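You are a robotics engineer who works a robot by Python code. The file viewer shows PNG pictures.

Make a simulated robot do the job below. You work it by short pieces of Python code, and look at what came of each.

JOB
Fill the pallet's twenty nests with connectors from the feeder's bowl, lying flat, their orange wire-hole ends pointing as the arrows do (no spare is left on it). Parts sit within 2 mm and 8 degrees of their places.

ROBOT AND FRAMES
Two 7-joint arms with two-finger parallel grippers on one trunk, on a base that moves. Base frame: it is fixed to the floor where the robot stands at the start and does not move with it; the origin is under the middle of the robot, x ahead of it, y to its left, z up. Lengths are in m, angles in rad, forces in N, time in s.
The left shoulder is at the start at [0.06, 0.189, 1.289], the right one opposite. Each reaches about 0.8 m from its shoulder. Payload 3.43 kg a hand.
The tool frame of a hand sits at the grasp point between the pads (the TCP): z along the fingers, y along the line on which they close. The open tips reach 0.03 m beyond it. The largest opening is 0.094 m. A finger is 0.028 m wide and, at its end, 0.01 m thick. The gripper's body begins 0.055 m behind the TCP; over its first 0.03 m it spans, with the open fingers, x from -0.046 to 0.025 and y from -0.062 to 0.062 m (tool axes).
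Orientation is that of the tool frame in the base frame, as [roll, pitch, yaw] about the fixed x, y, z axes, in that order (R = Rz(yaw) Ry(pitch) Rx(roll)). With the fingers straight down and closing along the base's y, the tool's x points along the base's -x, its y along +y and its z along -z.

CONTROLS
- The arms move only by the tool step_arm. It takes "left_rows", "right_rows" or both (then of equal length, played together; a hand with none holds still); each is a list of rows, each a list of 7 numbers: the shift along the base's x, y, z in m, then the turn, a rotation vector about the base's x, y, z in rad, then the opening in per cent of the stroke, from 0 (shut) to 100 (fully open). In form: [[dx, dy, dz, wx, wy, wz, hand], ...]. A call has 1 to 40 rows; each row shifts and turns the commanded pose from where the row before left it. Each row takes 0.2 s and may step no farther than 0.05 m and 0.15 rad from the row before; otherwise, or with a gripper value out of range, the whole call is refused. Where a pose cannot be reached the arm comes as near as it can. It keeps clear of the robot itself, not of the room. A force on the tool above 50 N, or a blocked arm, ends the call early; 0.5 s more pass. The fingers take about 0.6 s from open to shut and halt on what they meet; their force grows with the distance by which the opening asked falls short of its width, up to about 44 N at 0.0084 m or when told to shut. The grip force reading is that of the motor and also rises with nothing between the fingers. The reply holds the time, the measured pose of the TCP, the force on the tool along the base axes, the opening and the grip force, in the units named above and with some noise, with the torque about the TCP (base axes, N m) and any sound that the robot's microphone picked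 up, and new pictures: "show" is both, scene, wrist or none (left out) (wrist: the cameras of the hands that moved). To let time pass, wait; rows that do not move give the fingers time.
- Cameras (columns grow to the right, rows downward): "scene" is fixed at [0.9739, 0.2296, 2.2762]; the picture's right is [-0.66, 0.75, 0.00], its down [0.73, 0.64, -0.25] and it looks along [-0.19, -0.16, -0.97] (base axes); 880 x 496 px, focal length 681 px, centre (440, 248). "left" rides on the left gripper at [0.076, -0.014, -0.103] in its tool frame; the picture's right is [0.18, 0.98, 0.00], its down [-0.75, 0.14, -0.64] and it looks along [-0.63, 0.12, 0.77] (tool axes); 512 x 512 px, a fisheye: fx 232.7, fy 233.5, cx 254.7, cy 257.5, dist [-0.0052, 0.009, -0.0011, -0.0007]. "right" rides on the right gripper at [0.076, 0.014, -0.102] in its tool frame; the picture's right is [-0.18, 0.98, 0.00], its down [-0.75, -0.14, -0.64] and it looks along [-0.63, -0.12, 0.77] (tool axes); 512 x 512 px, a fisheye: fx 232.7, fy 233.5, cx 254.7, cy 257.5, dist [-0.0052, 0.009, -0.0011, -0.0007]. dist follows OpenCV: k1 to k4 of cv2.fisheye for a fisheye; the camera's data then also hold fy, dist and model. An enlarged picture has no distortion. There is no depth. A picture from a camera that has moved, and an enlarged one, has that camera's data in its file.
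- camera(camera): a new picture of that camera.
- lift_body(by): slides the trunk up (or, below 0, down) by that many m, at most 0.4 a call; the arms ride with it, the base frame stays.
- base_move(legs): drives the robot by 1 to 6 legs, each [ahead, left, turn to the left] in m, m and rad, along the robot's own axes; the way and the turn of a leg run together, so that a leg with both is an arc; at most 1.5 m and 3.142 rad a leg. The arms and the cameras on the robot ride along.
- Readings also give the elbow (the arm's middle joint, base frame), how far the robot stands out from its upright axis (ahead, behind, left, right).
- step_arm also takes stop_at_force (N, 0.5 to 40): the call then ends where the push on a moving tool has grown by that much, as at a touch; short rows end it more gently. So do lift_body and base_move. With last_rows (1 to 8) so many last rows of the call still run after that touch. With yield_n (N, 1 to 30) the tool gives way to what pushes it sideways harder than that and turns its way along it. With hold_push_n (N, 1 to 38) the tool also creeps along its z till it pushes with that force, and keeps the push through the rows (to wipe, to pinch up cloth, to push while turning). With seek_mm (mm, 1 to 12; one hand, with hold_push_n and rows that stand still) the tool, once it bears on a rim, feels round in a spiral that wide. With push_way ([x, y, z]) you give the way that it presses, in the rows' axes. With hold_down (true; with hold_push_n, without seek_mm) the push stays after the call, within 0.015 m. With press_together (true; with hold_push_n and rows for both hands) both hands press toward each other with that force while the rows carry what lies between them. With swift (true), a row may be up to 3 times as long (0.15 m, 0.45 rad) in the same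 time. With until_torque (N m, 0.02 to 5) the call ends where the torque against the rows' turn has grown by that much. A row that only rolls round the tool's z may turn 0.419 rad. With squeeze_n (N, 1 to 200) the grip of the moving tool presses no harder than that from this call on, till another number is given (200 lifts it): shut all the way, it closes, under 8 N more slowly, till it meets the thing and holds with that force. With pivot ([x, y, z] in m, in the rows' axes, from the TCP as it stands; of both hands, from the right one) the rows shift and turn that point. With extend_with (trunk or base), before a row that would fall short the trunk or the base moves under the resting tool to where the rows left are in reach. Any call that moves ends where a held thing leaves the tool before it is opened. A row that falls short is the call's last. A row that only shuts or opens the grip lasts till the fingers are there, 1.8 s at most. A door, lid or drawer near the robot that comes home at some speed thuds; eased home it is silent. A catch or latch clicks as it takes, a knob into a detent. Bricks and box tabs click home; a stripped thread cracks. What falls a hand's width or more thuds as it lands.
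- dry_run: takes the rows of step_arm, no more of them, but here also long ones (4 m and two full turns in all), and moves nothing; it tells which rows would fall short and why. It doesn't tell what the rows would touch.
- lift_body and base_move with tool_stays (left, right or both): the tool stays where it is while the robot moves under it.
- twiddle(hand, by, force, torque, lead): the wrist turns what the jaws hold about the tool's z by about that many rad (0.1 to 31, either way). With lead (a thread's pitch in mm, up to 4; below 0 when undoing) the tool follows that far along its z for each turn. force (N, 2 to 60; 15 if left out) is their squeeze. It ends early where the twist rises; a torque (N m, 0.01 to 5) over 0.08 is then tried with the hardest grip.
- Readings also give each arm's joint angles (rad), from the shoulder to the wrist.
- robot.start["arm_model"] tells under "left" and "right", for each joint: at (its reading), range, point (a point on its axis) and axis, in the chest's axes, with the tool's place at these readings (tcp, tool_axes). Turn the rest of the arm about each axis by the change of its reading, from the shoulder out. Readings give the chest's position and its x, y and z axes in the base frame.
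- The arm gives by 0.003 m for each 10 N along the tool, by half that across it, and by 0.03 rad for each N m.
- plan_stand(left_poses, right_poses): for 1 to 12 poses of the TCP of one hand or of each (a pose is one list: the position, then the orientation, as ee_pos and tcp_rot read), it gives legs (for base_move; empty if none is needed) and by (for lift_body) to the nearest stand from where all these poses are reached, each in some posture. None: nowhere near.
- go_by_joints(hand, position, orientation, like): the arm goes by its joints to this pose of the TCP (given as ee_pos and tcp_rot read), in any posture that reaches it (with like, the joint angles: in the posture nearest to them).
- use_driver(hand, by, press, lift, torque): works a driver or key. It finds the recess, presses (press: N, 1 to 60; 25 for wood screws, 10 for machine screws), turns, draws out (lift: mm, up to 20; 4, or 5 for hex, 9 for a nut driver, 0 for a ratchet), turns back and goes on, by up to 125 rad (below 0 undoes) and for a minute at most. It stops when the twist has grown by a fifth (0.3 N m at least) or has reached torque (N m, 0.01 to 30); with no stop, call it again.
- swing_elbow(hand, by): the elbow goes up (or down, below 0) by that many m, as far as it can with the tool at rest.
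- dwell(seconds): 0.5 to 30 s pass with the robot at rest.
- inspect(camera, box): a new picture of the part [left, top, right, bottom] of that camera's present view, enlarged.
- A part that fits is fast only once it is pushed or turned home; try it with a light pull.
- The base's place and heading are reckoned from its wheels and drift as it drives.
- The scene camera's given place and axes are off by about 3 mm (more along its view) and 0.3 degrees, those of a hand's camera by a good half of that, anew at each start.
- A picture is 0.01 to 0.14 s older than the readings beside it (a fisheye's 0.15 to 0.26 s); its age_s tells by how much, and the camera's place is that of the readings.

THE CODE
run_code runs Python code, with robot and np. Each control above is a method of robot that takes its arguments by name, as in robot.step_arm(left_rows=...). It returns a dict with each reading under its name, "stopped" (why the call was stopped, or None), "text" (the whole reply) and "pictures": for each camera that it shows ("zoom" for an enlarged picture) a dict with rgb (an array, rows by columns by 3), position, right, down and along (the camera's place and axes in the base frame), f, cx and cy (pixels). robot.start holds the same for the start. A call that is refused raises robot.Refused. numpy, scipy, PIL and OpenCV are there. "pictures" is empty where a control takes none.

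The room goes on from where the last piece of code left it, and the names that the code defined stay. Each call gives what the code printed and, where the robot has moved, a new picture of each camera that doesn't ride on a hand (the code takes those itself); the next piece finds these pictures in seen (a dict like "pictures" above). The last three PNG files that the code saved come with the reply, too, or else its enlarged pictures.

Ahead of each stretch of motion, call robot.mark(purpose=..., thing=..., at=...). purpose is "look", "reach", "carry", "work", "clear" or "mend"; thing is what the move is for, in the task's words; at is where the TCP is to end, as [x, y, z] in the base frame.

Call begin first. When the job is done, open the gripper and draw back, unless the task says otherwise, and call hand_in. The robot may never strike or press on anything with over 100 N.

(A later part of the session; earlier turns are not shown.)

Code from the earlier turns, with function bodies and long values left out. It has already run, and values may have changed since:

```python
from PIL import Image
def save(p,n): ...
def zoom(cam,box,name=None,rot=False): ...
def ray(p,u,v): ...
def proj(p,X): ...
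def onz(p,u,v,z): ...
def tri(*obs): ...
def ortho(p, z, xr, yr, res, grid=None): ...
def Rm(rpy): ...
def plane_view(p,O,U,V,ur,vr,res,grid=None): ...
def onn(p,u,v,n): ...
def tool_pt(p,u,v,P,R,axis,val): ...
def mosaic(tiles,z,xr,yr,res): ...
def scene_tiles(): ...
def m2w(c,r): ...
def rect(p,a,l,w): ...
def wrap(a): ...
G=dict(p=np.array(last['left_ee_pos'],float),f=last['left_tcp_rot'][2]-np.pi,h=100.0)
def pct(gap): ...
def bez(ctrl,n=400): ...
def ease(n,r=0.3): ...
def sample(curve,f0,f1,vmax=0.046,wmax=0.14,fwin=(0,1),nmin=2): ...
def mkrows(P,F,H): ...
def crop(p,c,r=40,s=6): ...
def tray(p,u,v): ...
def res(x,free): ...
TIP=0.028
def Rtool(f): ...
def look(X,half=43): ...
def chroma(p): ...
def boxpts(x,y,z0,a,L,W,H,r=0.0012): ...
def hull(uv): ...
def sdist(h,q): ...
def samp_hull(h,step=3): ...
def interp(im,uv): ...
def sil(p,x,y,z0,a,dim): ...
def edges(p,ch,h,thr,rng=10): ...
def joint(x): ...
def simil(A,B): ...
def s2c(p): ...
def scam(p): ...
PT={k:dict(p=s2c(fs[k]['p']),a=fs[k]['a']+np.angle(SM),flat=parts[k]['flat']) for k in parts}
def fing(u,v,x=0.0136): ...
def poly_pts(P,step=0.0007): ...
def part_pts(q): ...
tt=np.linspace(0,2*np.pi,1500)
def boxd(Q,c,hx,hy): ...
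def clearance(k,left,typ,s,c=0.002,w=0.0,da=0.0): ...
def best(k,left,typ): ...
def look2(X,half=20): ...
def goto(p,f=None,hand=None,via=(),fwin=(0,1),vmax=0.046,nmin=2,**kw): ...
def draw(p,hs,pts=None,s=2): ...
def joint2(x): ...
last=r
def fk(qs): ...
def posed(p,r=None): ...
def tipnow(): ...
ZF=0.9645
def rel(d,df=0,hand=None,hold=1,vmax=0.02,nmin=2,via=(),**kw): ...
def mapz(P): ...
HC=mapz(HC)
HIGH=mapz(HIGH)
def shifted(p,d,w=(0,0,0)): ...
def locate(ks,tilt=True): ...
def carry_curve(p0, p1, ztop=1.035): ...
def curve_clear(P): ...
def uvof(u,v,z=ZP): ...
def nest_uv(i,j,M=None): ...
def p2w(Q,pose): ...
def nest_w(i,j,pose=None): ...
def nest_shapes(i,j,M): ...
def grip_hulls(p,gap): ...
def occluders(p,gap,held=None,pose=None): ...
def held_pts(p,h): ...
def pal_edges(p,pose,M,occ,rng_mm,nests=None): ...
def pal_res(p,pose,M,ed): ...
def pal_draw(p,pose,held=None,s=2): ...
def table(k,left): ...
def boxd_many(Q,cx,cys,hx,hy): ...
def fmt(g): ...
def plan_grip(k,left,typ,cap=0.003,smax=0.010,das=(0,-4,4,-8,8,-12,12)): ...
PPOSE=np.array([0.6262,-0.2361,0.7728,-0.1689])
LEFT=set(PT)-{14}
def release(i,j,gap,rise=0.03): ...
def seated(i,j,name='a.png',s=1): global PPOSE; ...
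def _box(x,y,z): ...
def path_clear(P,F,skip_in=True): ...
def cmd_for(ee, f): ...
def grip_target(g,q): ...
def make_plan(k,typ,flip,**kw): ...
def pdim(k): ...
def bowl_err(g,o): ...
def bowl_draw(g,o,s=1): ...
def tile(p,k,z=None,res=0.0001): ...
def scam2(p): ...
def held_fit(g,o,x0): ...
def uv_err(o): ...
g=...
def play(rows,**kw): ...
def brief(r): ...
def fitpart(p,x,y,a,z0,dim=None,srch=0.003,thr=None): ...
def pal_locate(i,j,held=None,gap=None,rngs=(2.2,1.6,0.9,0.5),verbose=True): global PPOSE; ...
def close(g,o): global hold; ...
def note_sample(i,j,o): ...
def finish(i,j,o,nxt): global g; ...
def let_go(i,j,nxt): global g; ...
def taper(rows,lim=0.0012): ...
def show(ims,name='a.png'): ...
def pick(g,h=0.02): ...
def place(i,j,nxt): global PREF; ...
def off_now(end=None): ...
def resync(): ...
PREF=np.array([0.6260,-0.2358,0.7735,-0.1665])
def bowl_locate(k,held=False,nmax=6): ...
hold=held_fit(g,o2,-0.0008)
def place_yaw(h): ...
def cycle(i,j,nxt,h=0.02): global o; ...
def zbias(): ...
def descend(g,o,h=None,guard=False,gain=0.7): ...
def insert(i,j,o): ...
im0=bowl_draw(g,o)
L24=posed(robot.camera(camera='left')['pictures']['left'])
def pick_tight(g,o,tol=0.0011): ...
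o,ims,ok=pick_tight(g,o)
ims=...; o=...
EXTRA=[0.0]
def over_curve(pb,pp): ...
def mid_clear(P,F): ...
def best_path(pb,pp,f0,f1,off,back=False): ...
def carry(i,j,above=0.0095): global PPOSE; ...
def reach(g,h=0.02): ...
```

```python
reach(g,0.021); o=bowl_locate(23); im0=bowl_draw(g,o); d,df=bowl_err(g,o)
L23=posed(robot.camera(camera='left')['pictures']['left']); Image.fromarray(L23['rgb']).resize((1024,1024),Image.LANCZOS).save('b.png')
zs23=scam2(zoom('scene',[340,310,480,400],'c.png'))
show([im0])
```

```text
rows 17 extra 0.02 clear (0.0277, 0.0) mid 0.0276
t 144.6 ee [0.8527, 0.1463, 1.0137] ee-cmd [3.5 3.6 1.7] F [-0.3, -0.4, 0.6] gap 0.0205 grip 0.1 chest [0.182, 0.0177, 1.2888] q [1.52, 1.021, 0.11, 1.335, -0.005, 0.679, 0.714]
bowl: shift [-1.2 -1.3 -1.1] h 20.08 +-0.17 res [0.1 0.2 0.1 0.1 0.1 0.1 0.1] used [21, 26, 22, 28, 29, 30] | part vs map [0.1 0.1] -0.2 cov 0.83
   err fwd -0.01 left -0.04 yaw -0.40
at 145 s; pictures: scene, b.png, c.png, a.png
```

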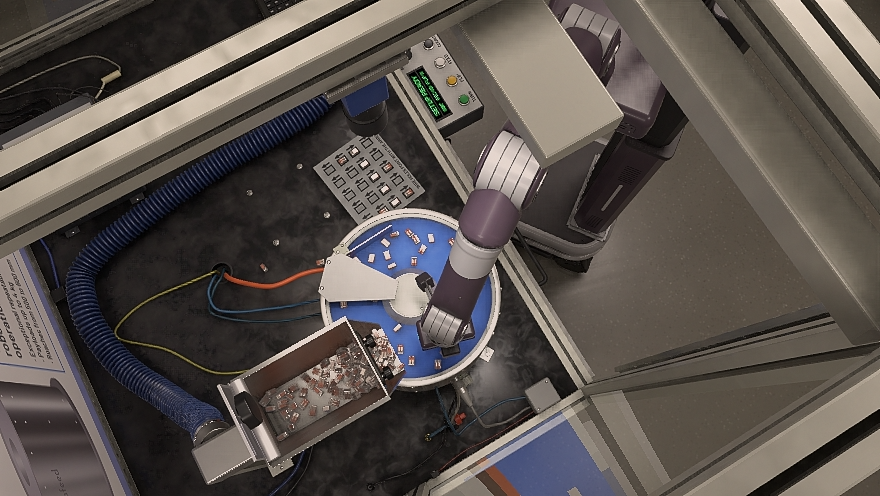

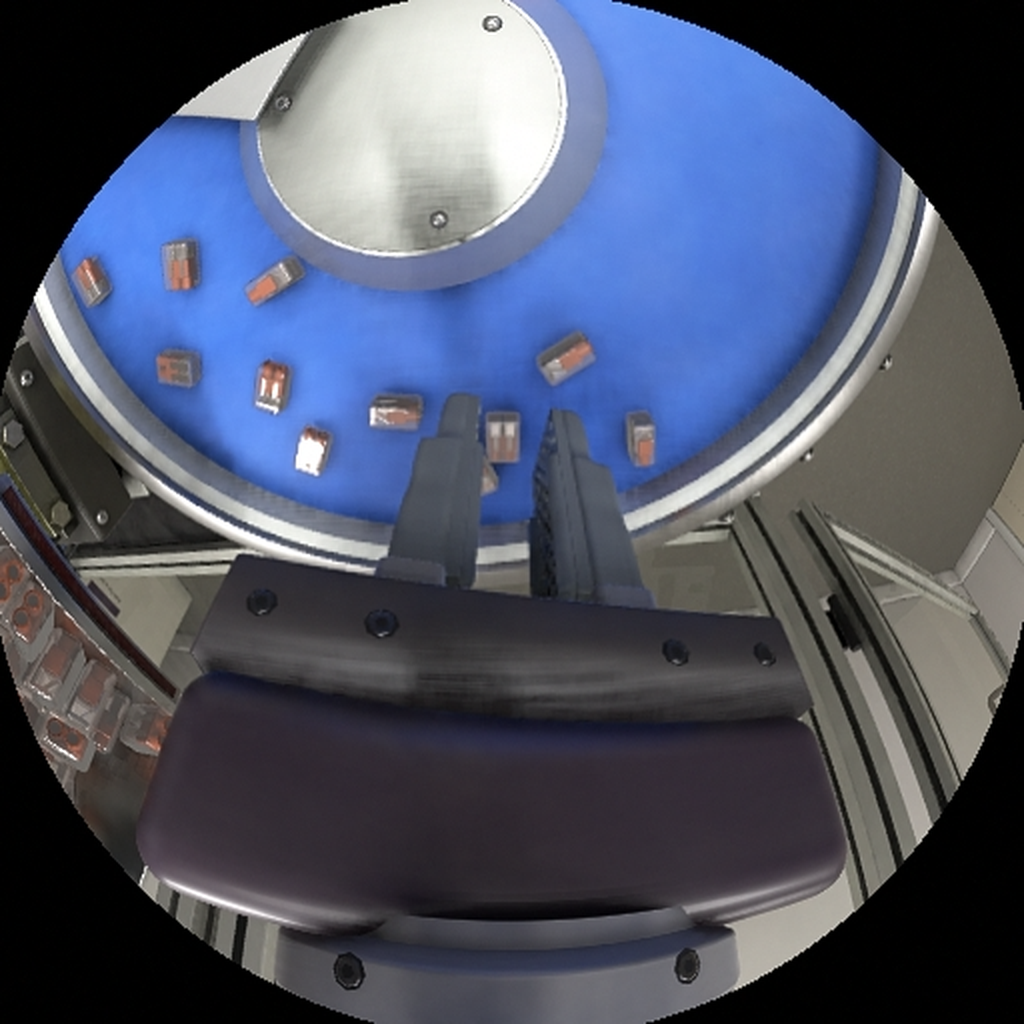

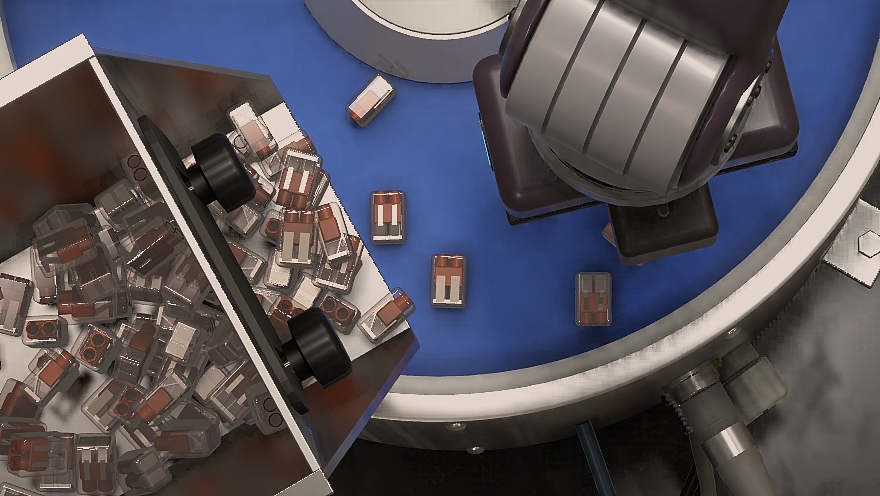

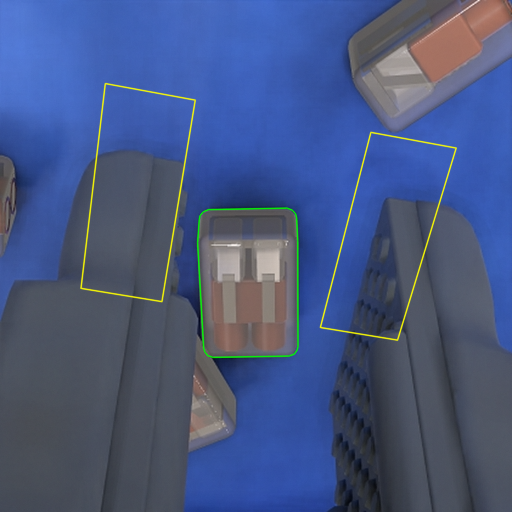

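```python
o1,d1=ray(zs23,285,102); o2_,d2=ray(zs23,410,326); nrm=np.cross(d1,d2)
for q in [(10,500),(85,610),(170,700)]:
    oo,dd=ray(L23,q[0]/2,q[1]/2); print('lip',oo+dd*((o1-oo)@nrm)/(dd@nrm))
for z in (1.09,1.11): print([onz(zs23,u,v,z) for u,v in[(410,326),(420,343),(415,303),(333,492),(352,370)]])
tp,fy=tipnow(); Rt=Rm(last['left_tcp_rot'])
for nm,(u,v,h) in dict(corner=(508,224,0.087),corner2=(798,152,0.087),box=(622,266,0.095),box2=(720,238,0.095),rear=(473,62,0.125)).items(): print(nm,Rt.T@(onz(zs23,u,v,tp[2]+h)-o['tip']))
o,ims,ok=pick_tight(g,o); print(ok); show(ims)
```

```text
lip [0.9259 0.0655 1.0721]
lip [0.9356 0.095  1.0734]
lip [0.9473 0.1306 1.074 ]
[array([0.9492, 0.1367, 1.09  ]), array([0.951 , 0.1426, 1.09  ]), array([0.9429, 0.1331, 1.09  ]), array([1.0023, 0.1532, 1.09  ]), array([0.9712, 0.1324, 1.09  ])]
[array([0.9496, 0.1385, 1.11  ]), array([0.9514, 0.1443, 1.11  ]), array([0.9435, 0.1349, 1.11  ]), array([1.0018, 0.1547, 1.11  ]), array([0.9712, 0.1343, 1.11  ])]
corner [-0.0231 -0.0479 -0.0884]
corner2 [-0.0231  0.0475 -0.0879]
box [-0.0454 -0.0161 -0.0962]
box2 [-0.0443  0.0161 -0.096 ]
rear [ 0.0243 -0.0465 -0.1264]
   err fwd -0.01 left -0.04 yaw -0.40
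   err fwd -0.01 left -0.04 yaw -0.40
t 146.0 ee [0.8517, 0.1454, 0.9967] ee-cmd [2.4 2.7 1.2] F [0.2, 0.8, -1.6] gap 0.0205 grip 0.1 chest [0.182, 0.0177, 1.2888] q [1.52, 1.056, 0.119, 1.316, -0.005, 0.653, 0.714]
bowl: shift [-0.8 -0.6 -1. ] h 3.22 +-0.16 res [0.2 0.3 0.2 0.1 0.2 0.1 0.1] used [21, 26, 22, 28, 29, 30] | part vs map [0.1 0.1] -0.8 cov 0.68
   err fwd 0.58 left -0.28 yaw -0.95
t 147.0 ee [0.8514, 0.1454, 0.9965] ee-cmd [2.1 2.7 1. ] F [0.5, 0.4, -0.1] gap 0.0118 grip 15.0 chest [0.182, 0.0178, 1.2888] q [1.52, 1.058, 0.119, 1.314, -0.005, 0.656, 0.712]
bowl: shift [-0.6 -0.7 -0.8] h 3.24 +-0.16 res [0.1 0.2 0.2 0.1 0.2 0.1] used [21, 26, 22, 28, 29, 30]
   held x -8.50 (before closing -9.58) drop 3.24 n 23 sd 1.36
True
at 147 s; pictures: scene, a.png
```

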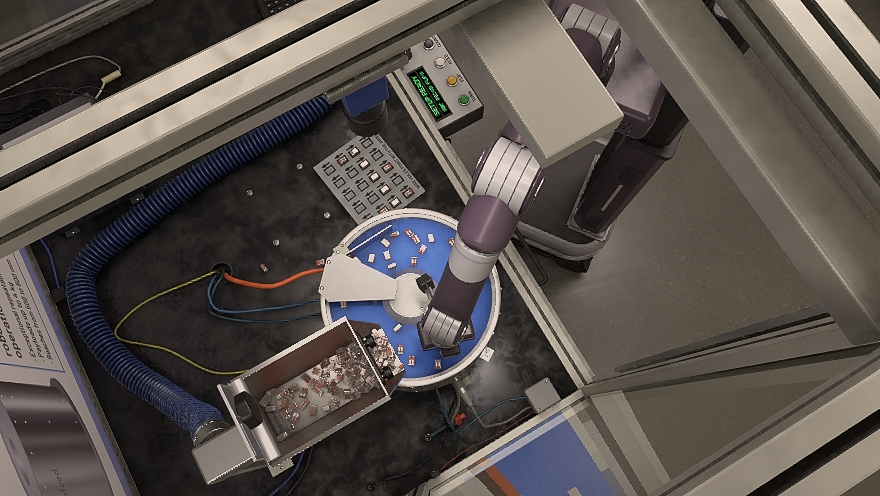

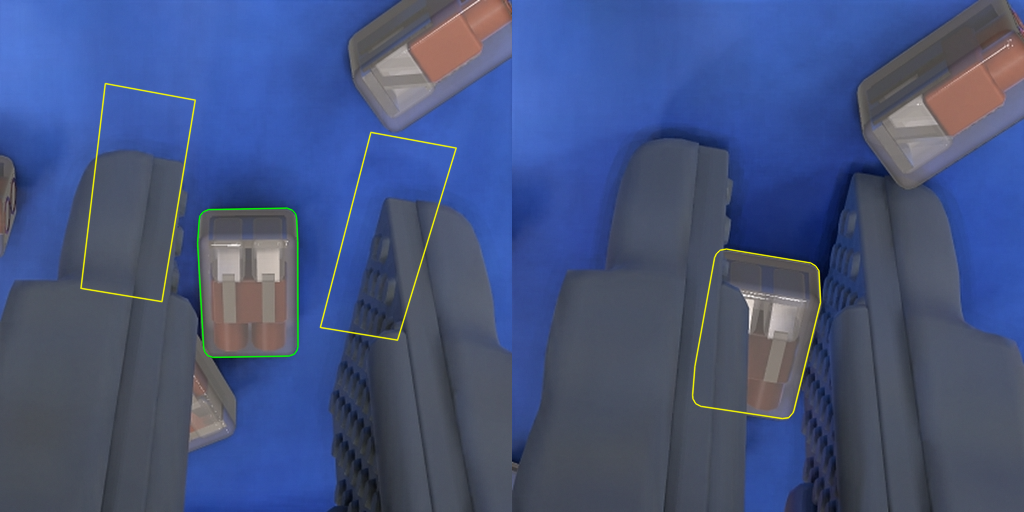

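```python
PREF=np.array([0.6265,-0.2360,0.7735,-0.1680])
o,ims=place(3,4,(25,'end',False)); show(ims)
```

```text
rows 18 extra 0.03 clear (0.0055, 18.0) mid 0.0244
t 151.3 ee [0.7395, -0.1736, 0.8145] ee-cmd [2.3 3.  1.4] F [0.4, -0.5, 0.1] gap 0.0118 grip 14.8 chest [0.1815, 0.0165, 1.2906] q [0.77, 1.389, 0.243, 1.279, -0.024, 0.23, 0.346]
nest (3, 4) du 1.06 dv -0.84 | part above floor 10.26 tips 13.46 | dyaw -0.14 | rms 0.059 n 910 pose [ 0.6269 -0.2361  0.773  -0.17  ] tilt [0.0071 0.005 ]
t 152.7 ee [0.7398, -0.1752, 0.808] ee-cmd [2.1 2.  3.7] F [2.0, 0.3, 4.8] gap 0.0118 grip 14.7 chest [0.1813, 0.0168, 1.2907] q [0.766, 1.41, 0.239, 1.258, -0.03, 0.229, 0.354]
nest (3, 4) du 0.42 dv 0.22 | part above floor 3.82 tips 6.99 | dyaw -0.16 | rms 0.053 n 869 pose [ 0.627  -0.2367  0.773  -0.1684] tilt [0.0094 0.0049]
ok False
at 153 s; pictures: scene, a.png
```

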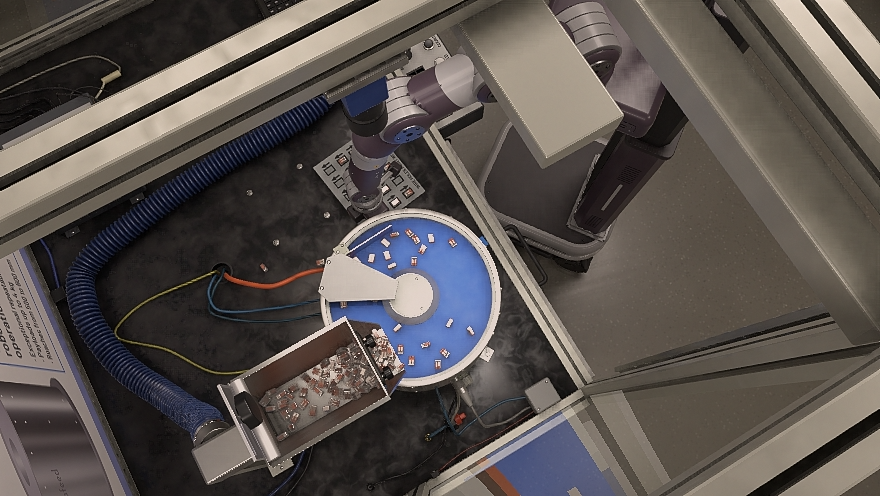

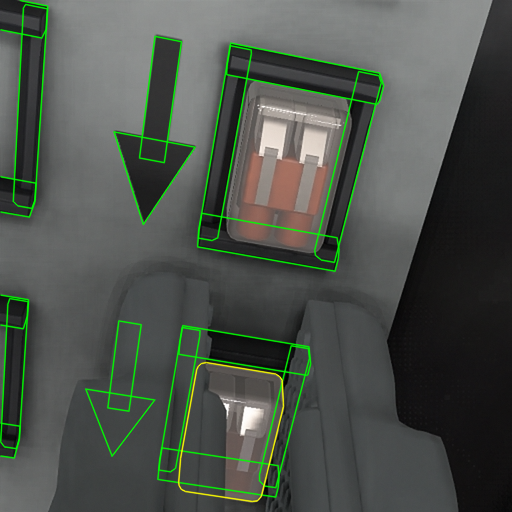

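```python
def nudge(i,j,du,dv,dz):
    U=np.array([np.cos(PPOSE[3]),np.sin(PPOSE[3])]); d=U*du+np.array([-U[1],U[0]])*dv
    r=play([[float(d[0]*a),float(d[1]*a),float(dz*b),0.,0,0,0] for a,b in((.6,.3),(.4,.7),(0,0),(0,0))],stop_at_force=12)
    if r['stopped']: resync()
    brief(r); o=pal_locate(i,j,hold); e=uv_err(o)
    o['ok']=bool(np.abs(e).max()<0.001 and o['tiph']<max(0.0066,hold['drop']+0.0022)); return o
o=nudge(3,4,0.0008,0.0001,-0.0002); ims=[pal_draw(o['view'],o['pose'],hold,s=1)]; print(o['ok'])
if o['ok']: ims.append(let_go(3,4,(25,'end',False)))
show(ims)
```

```text
t 153.7 ee [0.7403, -0.1754, 0.8073] ee-cmd [1.8 1.9 3.2] F [1.8, 0.3, 4.1] gap 0.0118 grip 15.4 chest [0.1813, 0.0169, 1.2906] q [0.766, 1.417, 0.237, 1.251, -0.026, 0.234, 0.351]
nest (3, 4) du 0.30 dv 0.39 | part above floor 2.39 tips 5.59 | dyaw -0.15 | rms 0.051 n 864 pose [ 0.6274 -0.2368  0.7737 -0.1681] tilt [0.0071 0.0057]
True
plan 25 end clr 3.0 s -3 da 0 w 0.0 gap 23.8 xy [0.8701 0.1625] f 2
seated view: pallet moved [-1.1933  1.6159  0.0445] rms 0.064
at 156 s; pictures: scene, a.png
```

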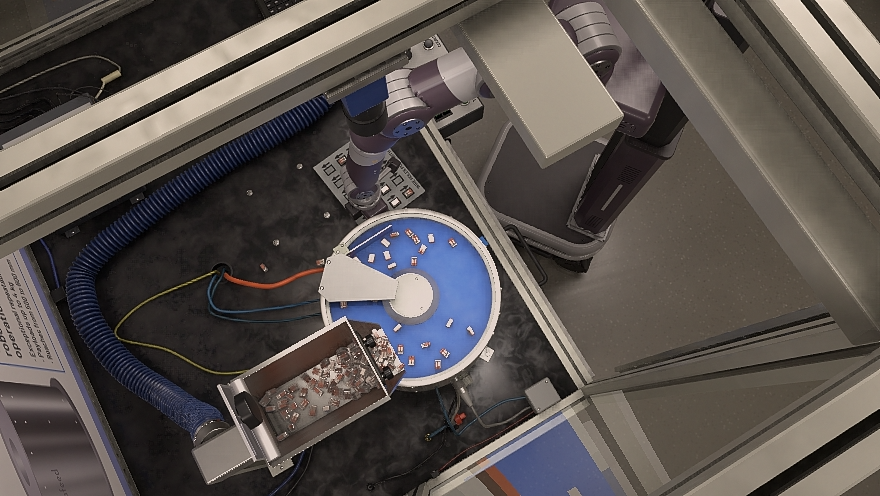

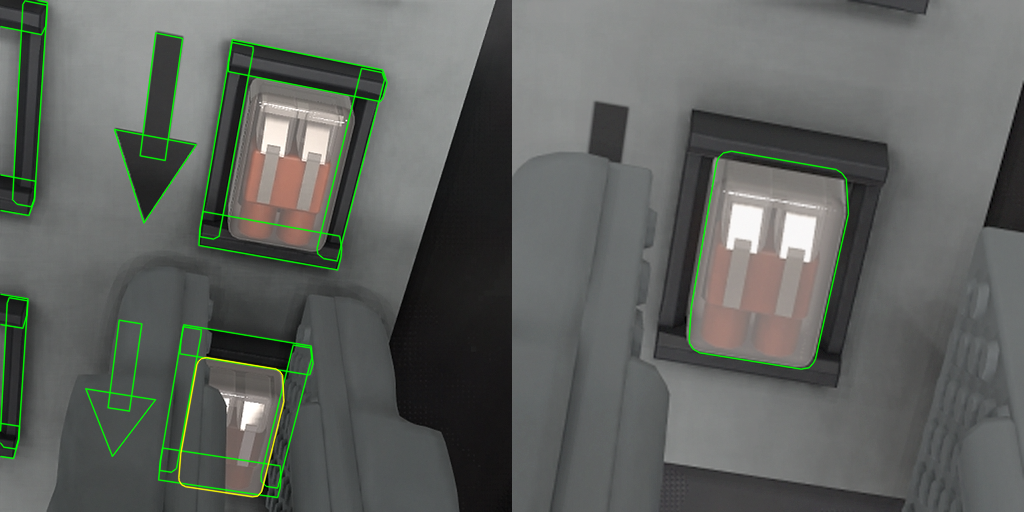

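```python
def cycle_tight(i,j,nxt,h=0.027):
    global o
    reach(g,h); o=bowl_locate(g['k']); d,df=bowl_err(g,o)
    if not(np.linalg.norm(d)<0.004 and o['cov']>0.45): show([bowl_draw(g,o)]); print('HOVER OFF'); return False
    o,ims,ok=pick_tight(g,o)
    if ok:
        o,ims2=place(i,j,nxt); ims=ims+ims2
    else: print('PICK NOT OK')
    show(ims); return ok and o.get('ok',False)
HG=0.0042
print(cycle_tight(3,1,(27,'side',False),0.0235))
```

```text
rows 18 extra 0.03 clear (0.0063, 0.0) mid 0.025
t 160.3 ee [0.87, 0.1639, 1.0164] ee-cmd [1.6 3.6 1.5] F [-0.3, 0.0, -0.7] gap 0.0238 grip 0.0 chest [0.1815, 0.0175, 1.2922] q [1.546, 1.082, 0.091, 1.208, 0.0, 0.759, -0.246]
bowl: shift [-0.1 -1.4 -0.2] h 23.72 +-0.21 res [0.1 0.3 0.1 0.2 0.1 0.1 0.1] used [27, 26, 21, 22, 29, 30] | part vs map [-0.1  0. ] -1.1 cov 1.00
   err fwd 0.11 left 0.07 yaw -1.13
   err fwd 0.11 left 0.07 yaw -1.13
   err fwd 0.11 left 0.07 yaw -1.13
t 161.8 ee [0.8716, 0.1632, 0.9977] ee-cmd [3.2 2.9 2.6] F [0.0, 0.8, 0.2] gap 0.0238 grip 0.0 chest [0.1815, 0.0175, 1.2922] q [1.546, 1.129, 0.096, 1.176, 0.0, 0.742, -0.26]
bowl: shift [-1.3 -0.8 -0.3] h 4.91 +-0.19 res [0.1 0.1 0.1 0.1 0.  0.2] used [27, 21, 22, 29, 30] | part vs map [-0.1  0. ] -0.2 cov 0.81
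   err fwd -0.20 left 0.15 yaw 0.62
   height corrected
t 163.0 ee [0.87, 0.1643, 0.9965] ee-cmd [1.6 4.  2. ] F [-0.7, -0.7, -1.1] gap 0.0174 grip 12.4 chest [0.1815, 0.0175, 1.2922] q [1.546, 1.127, 0.099, 1.18, -0.003, 0.733, -0.257]
bowl: shift [-0.2 -1.8 -0.3] h 3.66 +-0.22 res [0.2 0.1 0.1 0.1 0. ] used [26, 21, 22, 29, 30]
   held x -2.96 (before closing -2.82) drop 3.66 n 40 sd 2.10
rows 20 extra 0.0 clear (0.0296, 10.6) mid 0.0299
t 167.7 ee [0.7297, -0.2973, 0.8144] ee-cmd [4.  2.2 1.3] F [0.4, 0.2, -0.9] gap 0.0174 grip 13.0 chest [0.1808, 0.015, 1.2915] q [0.527, 1.527, 0.187, 0.925, 0.002, 0.51, 2.129]
nest (3, 1) du -1.13 dv -0.12 | part above floor 10.39 tips 14.03 | dyaw 0.04 | rms 0.062 n 1028 pose [ 0.6272 -0.2362  0.7724 -0.1694] tilt [-0.0075  0.0081]
t 169.1 ee [0.7291, -0.2975, 0.8077] ee-cmd [4.1 2.  4.4] F [-1.4, 0.4, 3.7] gap 0.0175 grip 12.6 chest [0.1803, 0.0153, 1.2916] q [0.525, 1.559, 0.18, 0.897, 0.002, 0.511, 2.133]
nest (3, 1) du 0.33 dv 0.33 | part above floor 2.13 tips 5.76 | dyaw 0.04 | rms 0.064 n 941 pose [ 0.6283 -0.236   0.7739 -0.1716] tilt [-0.0049  0.0084]
ok True
plan 27 side clr 3.0 s -9 da 0 w 0.0 gap 18.3 xy [0.8909 0.1611] f 42
seated view: pallet moved [-1.7531  0.8963  2.6514] rms 0.058
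True
at 171 s; pictures: scene, a.png
```

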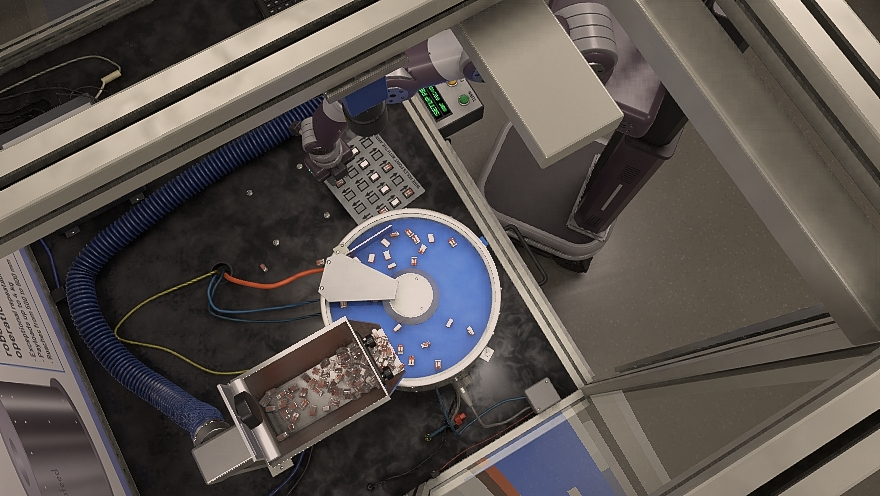

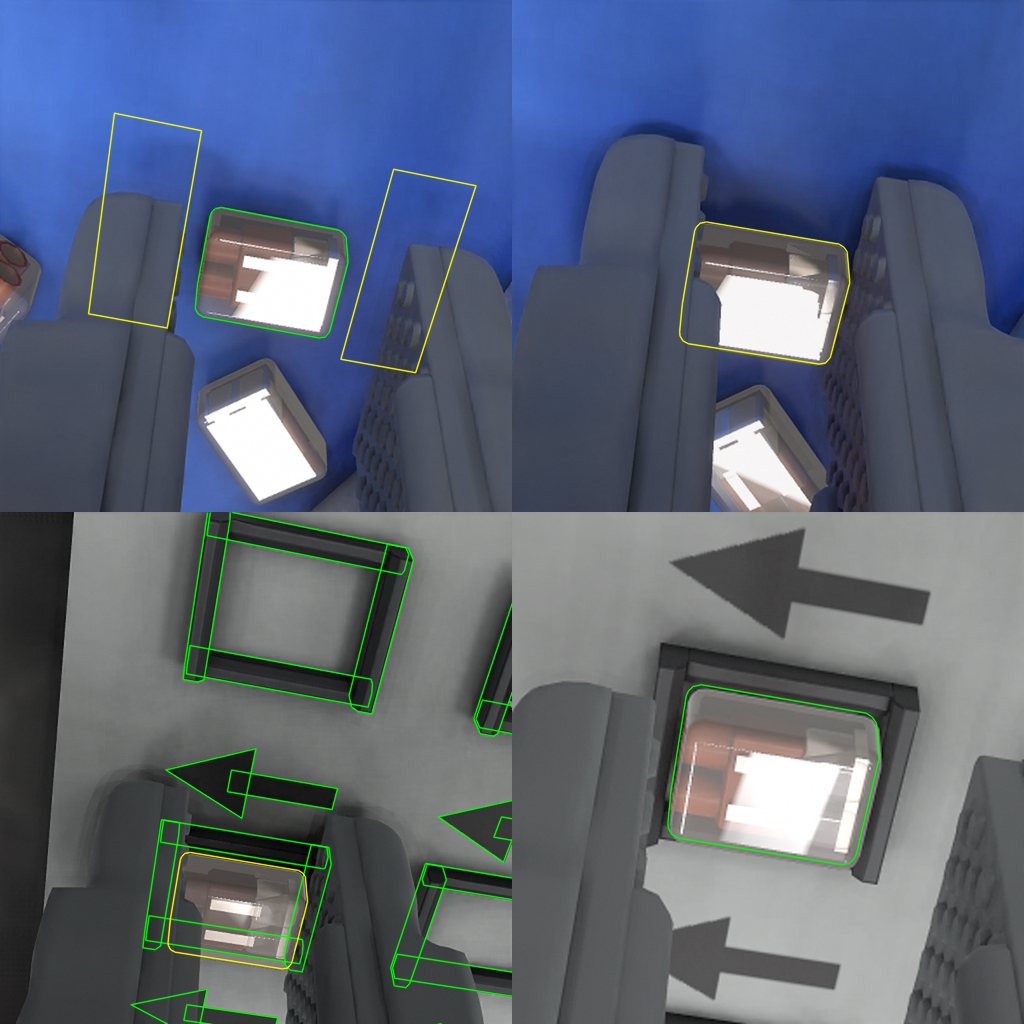

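```python
HOP=poly_pts(np.array([onz(zs23,u,v,z)[:2] for u,v,z in[(272,76,1.08),(320,148,1.08),(332,180,1.08),(365,250,1.08),(400,287,1.08),(416,303,1.08),(421,343,1.09),(333,494,1.17),(84,35,1.17)]]),0.002)
BULGE=[0.0]
def over_curve(pb,pp):
    rb=np.linalg.norm(pp[:2]-HC); out=(pp[:2]-HC)/rb; push=max(0,0.30-rb); x=EXTRA[0]; b=BULGE[0]
    c=np.array([*(pp[:2]+out*(push+0.015+x)),1.105+x]); d=np.array([*(pp[:2]+out*(push*0.45+x*0.3)),0.93+x])
    return bez([pb,[pb[0]-b*0.1,pb[1],pb[2]+0.075],[(pb[0]+pp[0])/2-b,(pb[1]+pp[1])/2+b*0.5,1.095],c,d,pp])
def hop_clear(P,F):
    out=[]
    for p,f in zip(P,F):
        e=np.array([np.cos(f),np.sin(f)]); Q=(HOP-p[:2])@np.stack([e,[-e[1],e[0]]],1)
        out.append(min(boxd(Q,[0,0],0.0245,0.048),boxd(Q,[0.03,0],0.016,0.0165),boxd(Q,[-0.078,-0.014],0.028,0.028)))
    return np.round(np.array(out)*1e3).astype(int)
BULGE[0]=0.09
off=off_now()+[-0.0004,-0.0004,-0.0007]; xy,f=grip_target(g,PT[27])
P,F=best_path(np.array([*xy,ZF+TIP+0.027])-off,G['p'],G['f'],f,off,back=True); hc=hop_clear(P+off,F); print(hc)
rows=mkrows(P,F,pct(g['gap'])); dr=robot.dry_run(left_rows=rows); print(dr['text'])
assert hc.min()>=7 and 'every row' in dr['text']
reach(g,0.027); o=bowl_locate(27); d,df=bowl_err(g,o); show([bowl_draw(g,o)])
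_=zoom('scene',[370,330,470,400],'b.png')
```

```text
rows 20 extra 0.0 clear (0.0356, 9.4) mid 0.0359
[336 336 336 335 332 324 308 282 252 218 183 146 110  80  51  36  29  21  10   8   7]
every row is in reach
rows 20 extra 0.0 clear (0.0356, 9.4) mid 0.0358
t 175.6 ee [0.8894, 0.1625, 1.019] ee-cmd [0.6 3.7 1.1] F [-0.4, -0.1, -0.8] gap 0.0182 grip 0.0 chest [0.1809, 0.0176, 1.2919] q [1.532, 1.155, 0.051, 1.094, 0.0, 0.841, 0.457]
bowl: shift [-0.3 -1.5 -1.3] h 25.22 +-0.18 res [0.2 0.1 0.1 0.2 0.2 0.1 0.1] used [26, 28, 21, 29, 22, 30] | part vs map [-0.  0.] -0.0 cov 0.63
   err fwd 1.43 left -1.06 yaw -0.01
at 176 s; pictures: scene, a.png, b.png
```

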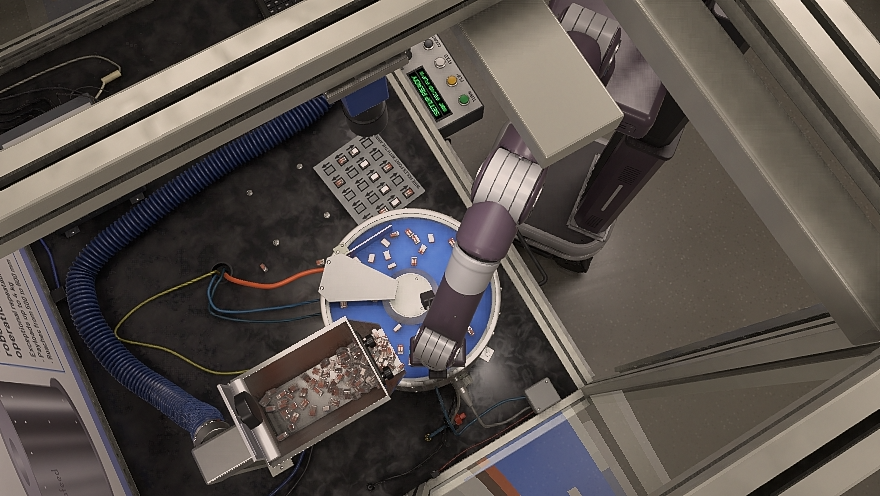

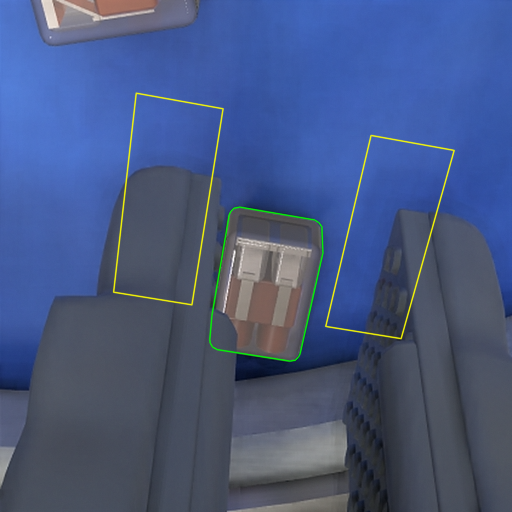

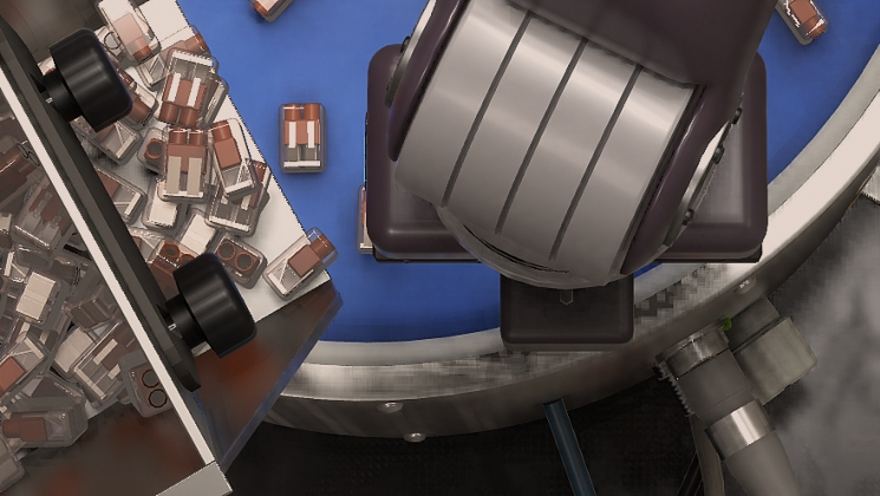

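```python
_bp=best_path
def best_path(pb,pp,f0,f1,off,back=False):
    P,F=_bp(pb,pp,f0,f1,off,back); hc=hop_clear(P+off,F); print('   hopper',hc.min()); assert hc.min()>=5; return P,F
o,ims,ok=pick_tight(g,o); print(ok)
if ok:
    o,ims2=place(3,3,(5,'side',True)); ims+=ims2
show(ims)
```

```text
err fwd 1.43 left -1.06 yaw -0.01
   err fwd 1.43 left -1.06 yaw -0.01
t 176.6 ee [0.8916, 0.1617, 1.0064] ee-cmd [1.6 2.8 1.8] F [0.3, 1.0, 0.1] gap 0.0182 grip 0.2 chest [0.1808, 0.0176, 1.2919] q [1.531, 1.19, 0.052, 1.066, 0.0, 0.833, 0.459]
bowl: shift [-0.5 -1.4 -1.6] h 12.32 +-0.17 res [0.2 0.1 0.1 0.2 0.2 0.1 0.1] used [26, 28, 21, 29, 22, 30] | part vs map [0. 0.] 0.2 cov 0.76
   err fwd 0.44 left 0.70 yaw 0.27
   err fwd 0.44 left 0.70 yaw 0.27
t 177.8 ee [0.8926, 0.1626, 0.9998] ee-cmd [2.7 3.2 3.5] F [-0.7, -0.1, -0.8] gap 0.0182 grip 0.2 chest [0.1809, 0.0176, 1.2919] q [1.532, 1.206, 0.052, 1.056, 0.0, 0.827, 0.456]
bowl: shift [-1.4 -0.9 -1.2] h 6.05 +-0.16 res [0.2 0.1 0.2 0.1 0.2 0.1 0.1] used [26, 28, 29, 21, 22, 30] | part vs map [ 0. -0.] 0.1 cov 0.70
   err fwd -0.60 left -0.24 yaw 0.12
   height corrected
t 178.7 ee [0.8907, 0.162, 0.9965] ee-cmd [0.8 2.6 1.9] F [-0.9, 0.2, 0.2] gap 0.0119 grip 15.8 chest [0.1808, 0.0176, 1.2919] q [1.532, 1.218, 0.052, 1.045, 0.0, 0.831, 0.456]
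bowl: shift [ 0.6 -0.4 -0.8] h 3.18 +-0.16 res [0.2 0.1 0.1 0.1 0.1 0.1] used [26, 28, 21, 29, 22, 30]
   held x -8.88 (before closing -8.41) drop 3.18 n 23 sd 1.36
True
rows 19 extra 0.02 clear (0.0224, 10.8) mid 0.0223
   hopper 6
t 183.2 ee [0.7333, -0.2148, 0.8142] ee-cmd [2.6 1.2 1.8] F [0.6, 0.3, 0.6] gap 0.0119 grip 15.4 chest [0.1814, 0.0155, 1.291] q [0.677, 1.407, 0.25, 1.199, -0.016, 0.283, 0.428]
nest (3, 3) du 1.03 dv -0.34 | part above floor 9.36 tips 12.47 | dyaw -0.10 | rms 0.063 n 1230 pose [ 0.628  -0.2376  0.7737 -0.1693] tilt [0.0086 0.0024]
t 184.6 ee [0.7335, -0.214, 0.8076] ee-cmd [2.2 2.3 3.2] F [-1.2, 0.2, 4.5] gap 0.0119 grip 15.8 chest [0.181, 0.0157, 1.291] q [0.679, 1.435, 0.243, 1.171, -0.012, 0.288, 0.424]
nest (3, 3) du -0.05 dv 0.33 | part above floor 2.41 tips 5.51 | dyaw -0.09 | rms 0.054 n 1057 pose [ 0.6273 -0.236   0.7741 -0.1692] tilt [0.009  0.0012]
ok True
plan 5 side clr 2.4 s -10 da 0 w 0.3 gap 17.8 xy [0.7035 0.0392] f 77
seated view: pallet moved [0.597  0.3713 1.1609] rms 0.061
at 186 s; pictures: scene, a.png
```

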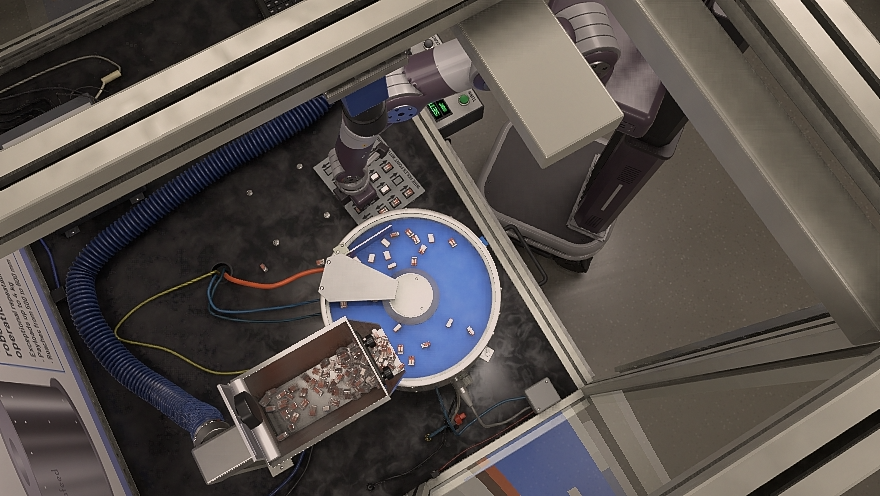

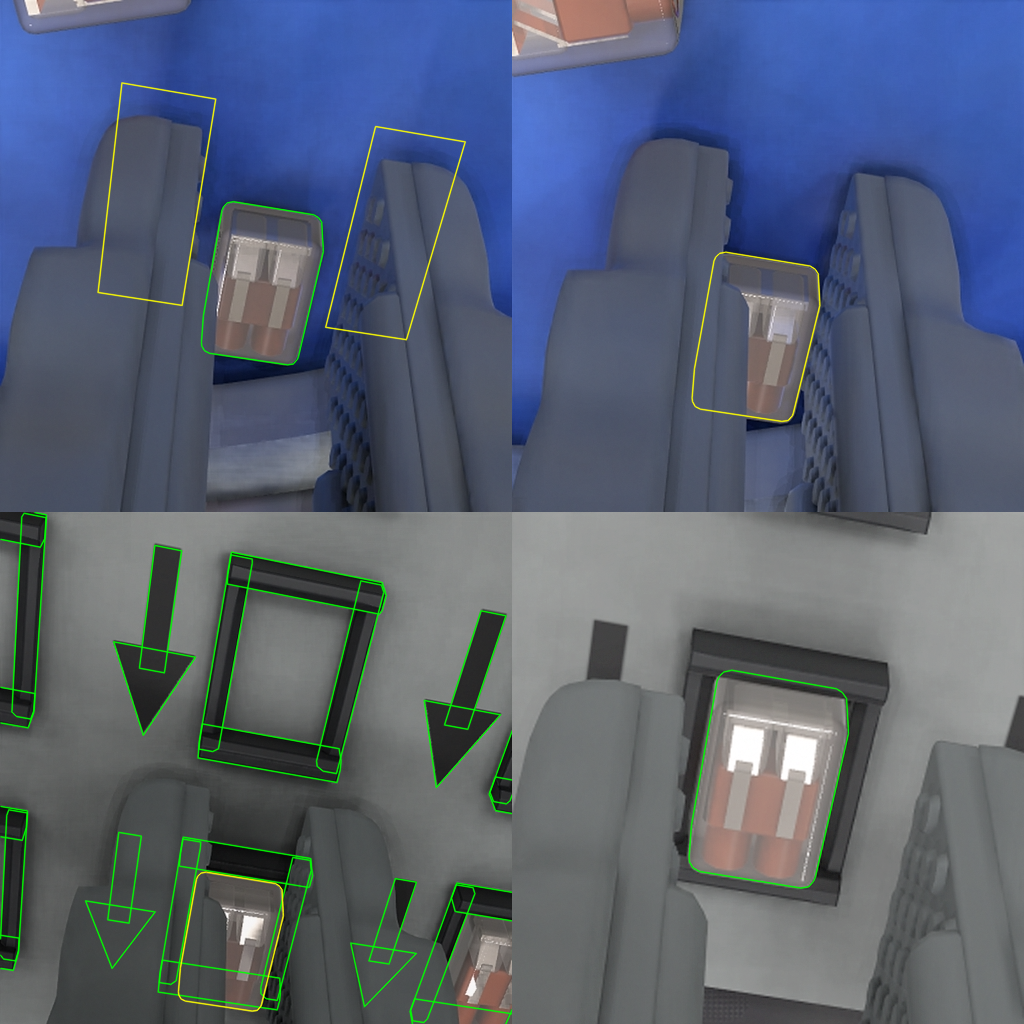

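```python
BULGE[0]=0.0; g['s']=-0.009; HG=0.0040
print(cycle_tight(0,0,(4,'side',False),0.027))
```

```text
rows 17 extra 0.0 clear (0.0275, 17.0) mid 0.0275
   hopper 163
t 190.3 ee [0.7054, 0.0408, 1.0198] ee-cmd [3.8 4.7 1.9] F [0.1, 0.5, 1.0] gap 0.0179 grip 0.1 chest [0.1819, 0.0162, 1.2911] q [1.323, 0.569, 0.424, 1.936, -0.012, 0.222, 1.292]
bowl: shift [-0.5 -2.2 -0.1] h 27.21 +-0.28 res [0.  0.1 0.1 0.1 0.1 0.1 0.1] used [4, 7, 3, 12, 2, 30] | part vs map [-0.  0.] -0.3 cov 1.00
   err fwd -0.78 left 1.20 yaw -0.62
   err fwd -0.78 left 1.20 yaw -0.62
   err fwd -0.78 left 1.20 yaw -0.62
t 191.6 ee [0.7036, 0.0386, 1.0054] ee-cmd [3.  2.9 2.4] F [0.5, 0.1, 0.3] gap 0.0179 grip 0.0 chest [0.1802, 0.018, 1.2919] q [1.319, 0.653, 0.367, 1.962, -0.016, 0.168, 1.297]
bowl: shift [-0.1 -0.6 -1.1] h 11.80 +-0.25 res [0.  0.1 0.  0.1 0.1 0.1] used [4, 7, 3, 12, 2] | part vs map [-0.1  0.1] -0.3 cov 1.00
   err fwd 0.16 left 0.06 yaw -0.57
   err fwd 0.16 left 0.06 yaw -0.57
t 192.8 ee [0.7044, 0.0395, 0.9978] ee-cmd [3.8 3.7 2.6] F [0.5, -0.6, -0.6] gap 0.0179 grip 0.1 chest [0.1802, 0.018, 1.2919] q [1.321, 0.674, 0.375, 1.95, -0.017, 0.152, 1.299]
bowl: shift [-1.3 -1.6 -0.9] h 4.43 +-0.24 res [0.  0.1 0.  0.1 0.1 0.1] used [4, 7, 3, 12, 2] | part vs map [-0.1  0.1] -0.3 cov 0.97
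   err fwd 0.31 left -0.40 yaw -0.62
t 193.6 ee [0.7042, 0.0393, 0.9977] ee-cmd [3.6 3.5 2.5] F [-0.2, 0.0, -0.7] gap 0.0119 grip 16.1 chest [0.1803, 0.0178, 1.2919] q [1.321, 0.672, 0.374, 1.957, -0.005, 0.143, 1.285]
bowl: shift [-1.7 -1.  -0.8] h 4.43 +-0.33 res [0.1 0.1 0.  0.1 0.1] used [4, 7, 3, 12, 2]
   held x 8.59 (before closing 8.70) drop 4.43 n 36 sd 0.80
rows 19 extra 0.08 clear (0.0039, 2.4) mid 0.0033
Traceback (most recent call last):
  File "code53", line 14, in place
    carry(i,j); o=pal_locate(i,j,hold)
    ~~~~~^^^^^
  File "code61", line 23, in carry
    P,F=best_path(G['p'],ee-off,G['f'],f-np.radians(0.5),off)
        ~~~~~~~~~^^^^^^^^^^^^^^^^^^^^^^^^^^^^^^^^^^^^^^^^^^^^
  File "code68", line 4, in best_path
    P,F=_bp(pb,pp,f0,f1,off,back); hc=hop_clear(P+off,F); print('   hopper',hc.min()); assert hc.min()>=5; return P,F
        ~~~^^^^^^^^^^^^^^^^^^^^^^
  File "code61", line 16, in best_path
    cl=path_clear(P+off,F); print('rows',len(P)-1,'extra',x,'clear',cl,'mid',mid_clear(P+off,F)); assert cl[0]>0.004
                                                                                                         ^^^^^^^^^^^
AssertionError
at 194 s; pictures: scene, 629_zoom.png, 630_zoom.png, 631_zoom.png
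```

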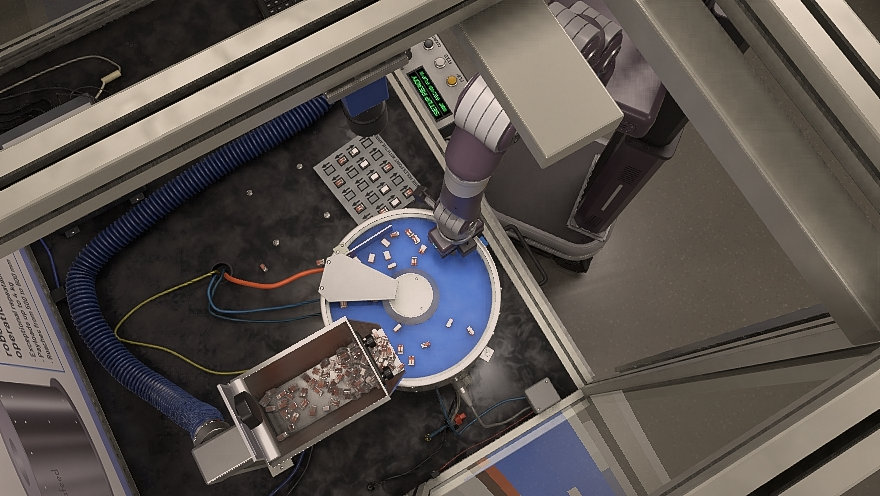

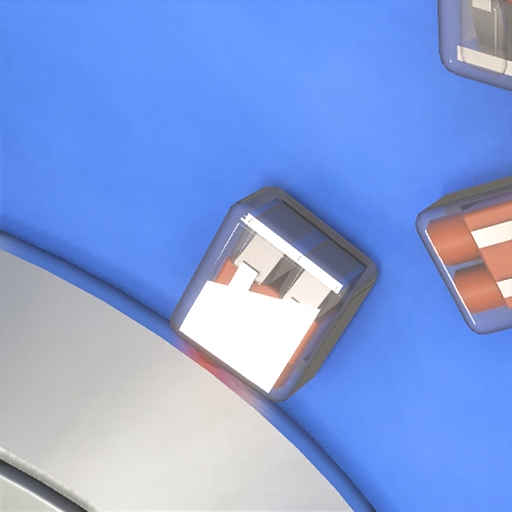

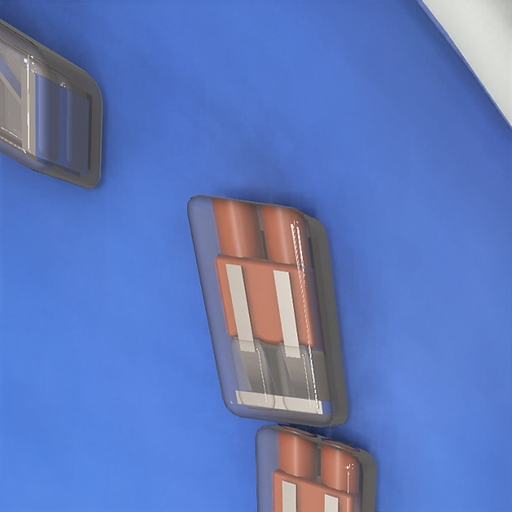

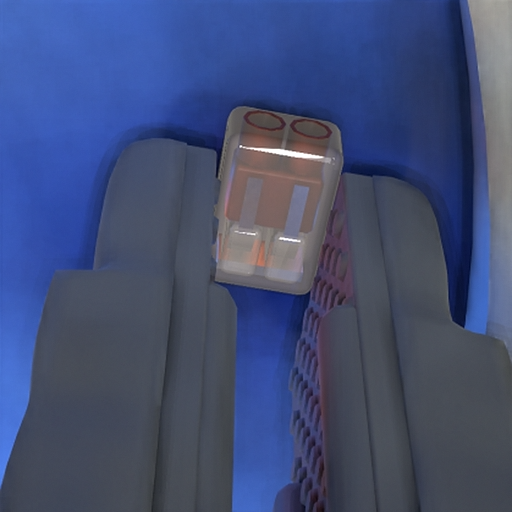

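```python
RISE=[0.0]
def over_curve(pb,pp):
    rb=np.linalg.norm(pp[:2]-HC); out=(pp[:2]-HC)/rb; push=max(0,0.30-rb); x=EXTRA[0]; b=BULGE[0]; p1=pb+[0,0,RISE[0]]
    c=np.array([*(pp[:2]+out*(push+0.015+x)),1.105+x]); d=np.array([*(pp[:2]+out*(push*0.45+x*0.3)),0.93+x])
    B=bez([p1,[pb[0]-b*0.1,pb[1],p1[2]+0.07],[(pb[0]+pp[0])/2-b,(pb[1]+pp[1])/2+b*0.5,1.095],c,d,pp])
    return np.vstack([np.linspace(pb,p1,20)[:-1],B]) if RISE[0]>0 else B
RIM=HC+0.160*np.stack([np.cos(tt),np.sin(tt)],1)
def inner_clear(P,F,h_end):
    # fingers against rim, cover and deflector, for the part of the path that has left the vertical over the grip
    t=np.linspace(0,len(P)-1,5*len(P)); worst=1
    for s in t:
        p=np.array([np.interp(s,np.arange(len(P)),P[:,i]) for i in range(3)]); f=np.interp(s,np.arange(len(P)),F)
        if np.linalg.norm(p[:2]-h_end[:2])<0.0012 or p[2]<0.98: continue
        e=np.array([np.cos(f),np.sin(f)]); M=np.stack([e,[-e[1],e[0]]],1); zt=p[2]-TIP-0.0045
        for Q,top in ((RIM,0.990),(HIGH,1.004)):
            dh=max(0,boxd((Q-p[:2])@M,[0,0],0.018,0.022)); worst=min(worst,np.hypot(dh,max(0,zt-top)))
    return worst
def best_path(pb,pp,f0,f1,off,back=False):
    best=None
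    for rise in (0,0.012,0.024,0.036,0.048):
        for x in (0,0.015,0.03,0.045):
            RISE[0]=rise; EXTRA[0]=x; c=over_curve(pb,pp); L_=np.linalg.norm(np.diff(c,axis=0),axis=1).sum(); a=(rise+0.025)/L_
            P,F=sample(c[::-1] if back else c,f0,f1,fwin=(0.06,1-a) if back else (a,0.92))
            Po=P+off; far=np.linalg.norm(Po[:,:2]-HC,axis=1)>0.157; k=np.where(far&(Po[:,2]>0.9))[0]
            mc=path_clear(Po[k[0]:k[-1]+1],F[k[0]:k[-1]+1])[0]
            if mc>0.022: break
        ic=inner_clear(Po,F,pb+off); sc_=min(ic/0.010,mc/0.022,1)
        if best is None or sc_>best[0]+0.02: best=(sc_,P,F,rise,x,ic,mc)
        if sc_>=1: break
    _,P,F,rise,x,ic,mc=best; hc=hop_clear(P+off,F).min(); print('rows',len(P)-1,'rise',rise,'extra',x,'inner %.4f outer %.4f'%(ic,mc),'hopper',hc)
    assert ic>0.006 and mc>0.012 and hc>=5
    return P,F
o,ims=place(0,0,(4,'side',False)); show(ims)
```

```text
rows 19 rise 0.048 extra 0 inner 0.0297 outer 0.0650 hopper 164
t 198.1 ee [0.6197, -0.3167, 0.8164] ee-cmd [1.1 2.3 2.9] F [-0.8, -0.5, 0.5] gap 0.0118 grip 16.0 chest [0.1808, 0.0152, 1.2932] q [0.311, 1.37, 0.293, 1.222, -0.019, 0.262, 0.798]
nest (0, 0) du 2.53 dv 0.57 | part above floor 10.07 tips 14.52 | dyaw -0.05 | rms 0.044 n 771 pose [ 0.6274 -0.236   0.7739 -0.1705] tilt [0.0037 0.0085]
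t 199.2 ee [0.6218, -0.3179, 0.8136] ee-cmd [1.5 1.  3.5] F [0.3, -0.7, -0.1] gap 0.0118 grip 15.9 chest [0.1808, 0.0152, 1.2932] q [0.314, 1.386, 0.288, 1.204, -0.019, 0.267, 0.794]
nest (0, 0) du 0.85 dv 0.06 | part above floor 6.59 tips 11.03 | dyaw -0.06 | rms 0.053 n 775 pose [ 0.6278 -0.2374  0.7746 -0.1706] tilt [0.0041 0.01  ]
t 200.4 ee [0.6221, -0.3173, 0.8066] ee-cmd [1.3 1.7 2.4] F [1.4, 1.0, 2.0] gap 0.0118 grip 16.3 chest [0.1805, 0.0155, 1.2933] q [0.314, 1.405, 0.286, 1.187, -0.019, 0.267, 0.792]
nest (0, 0) du 0.29 dv -0.01 | part above floor 1.04 tips 5.49 | dyaw -0.04 | rms 0.046 n 699 pose [ 0.6275 -0.2368  0.7731 -0.1703] tilt [0.0045 0.0081]
ok True
plan 4 side clr 2.4 s -7 da 0 w 0.3 gap 17.8 xy [ 0.7179 -0.0133] f 52
seated view: pallet moved [-0.6998  1.9321  1.2813] rms 0.043
at 202 s; pictures: scene, a.png
```

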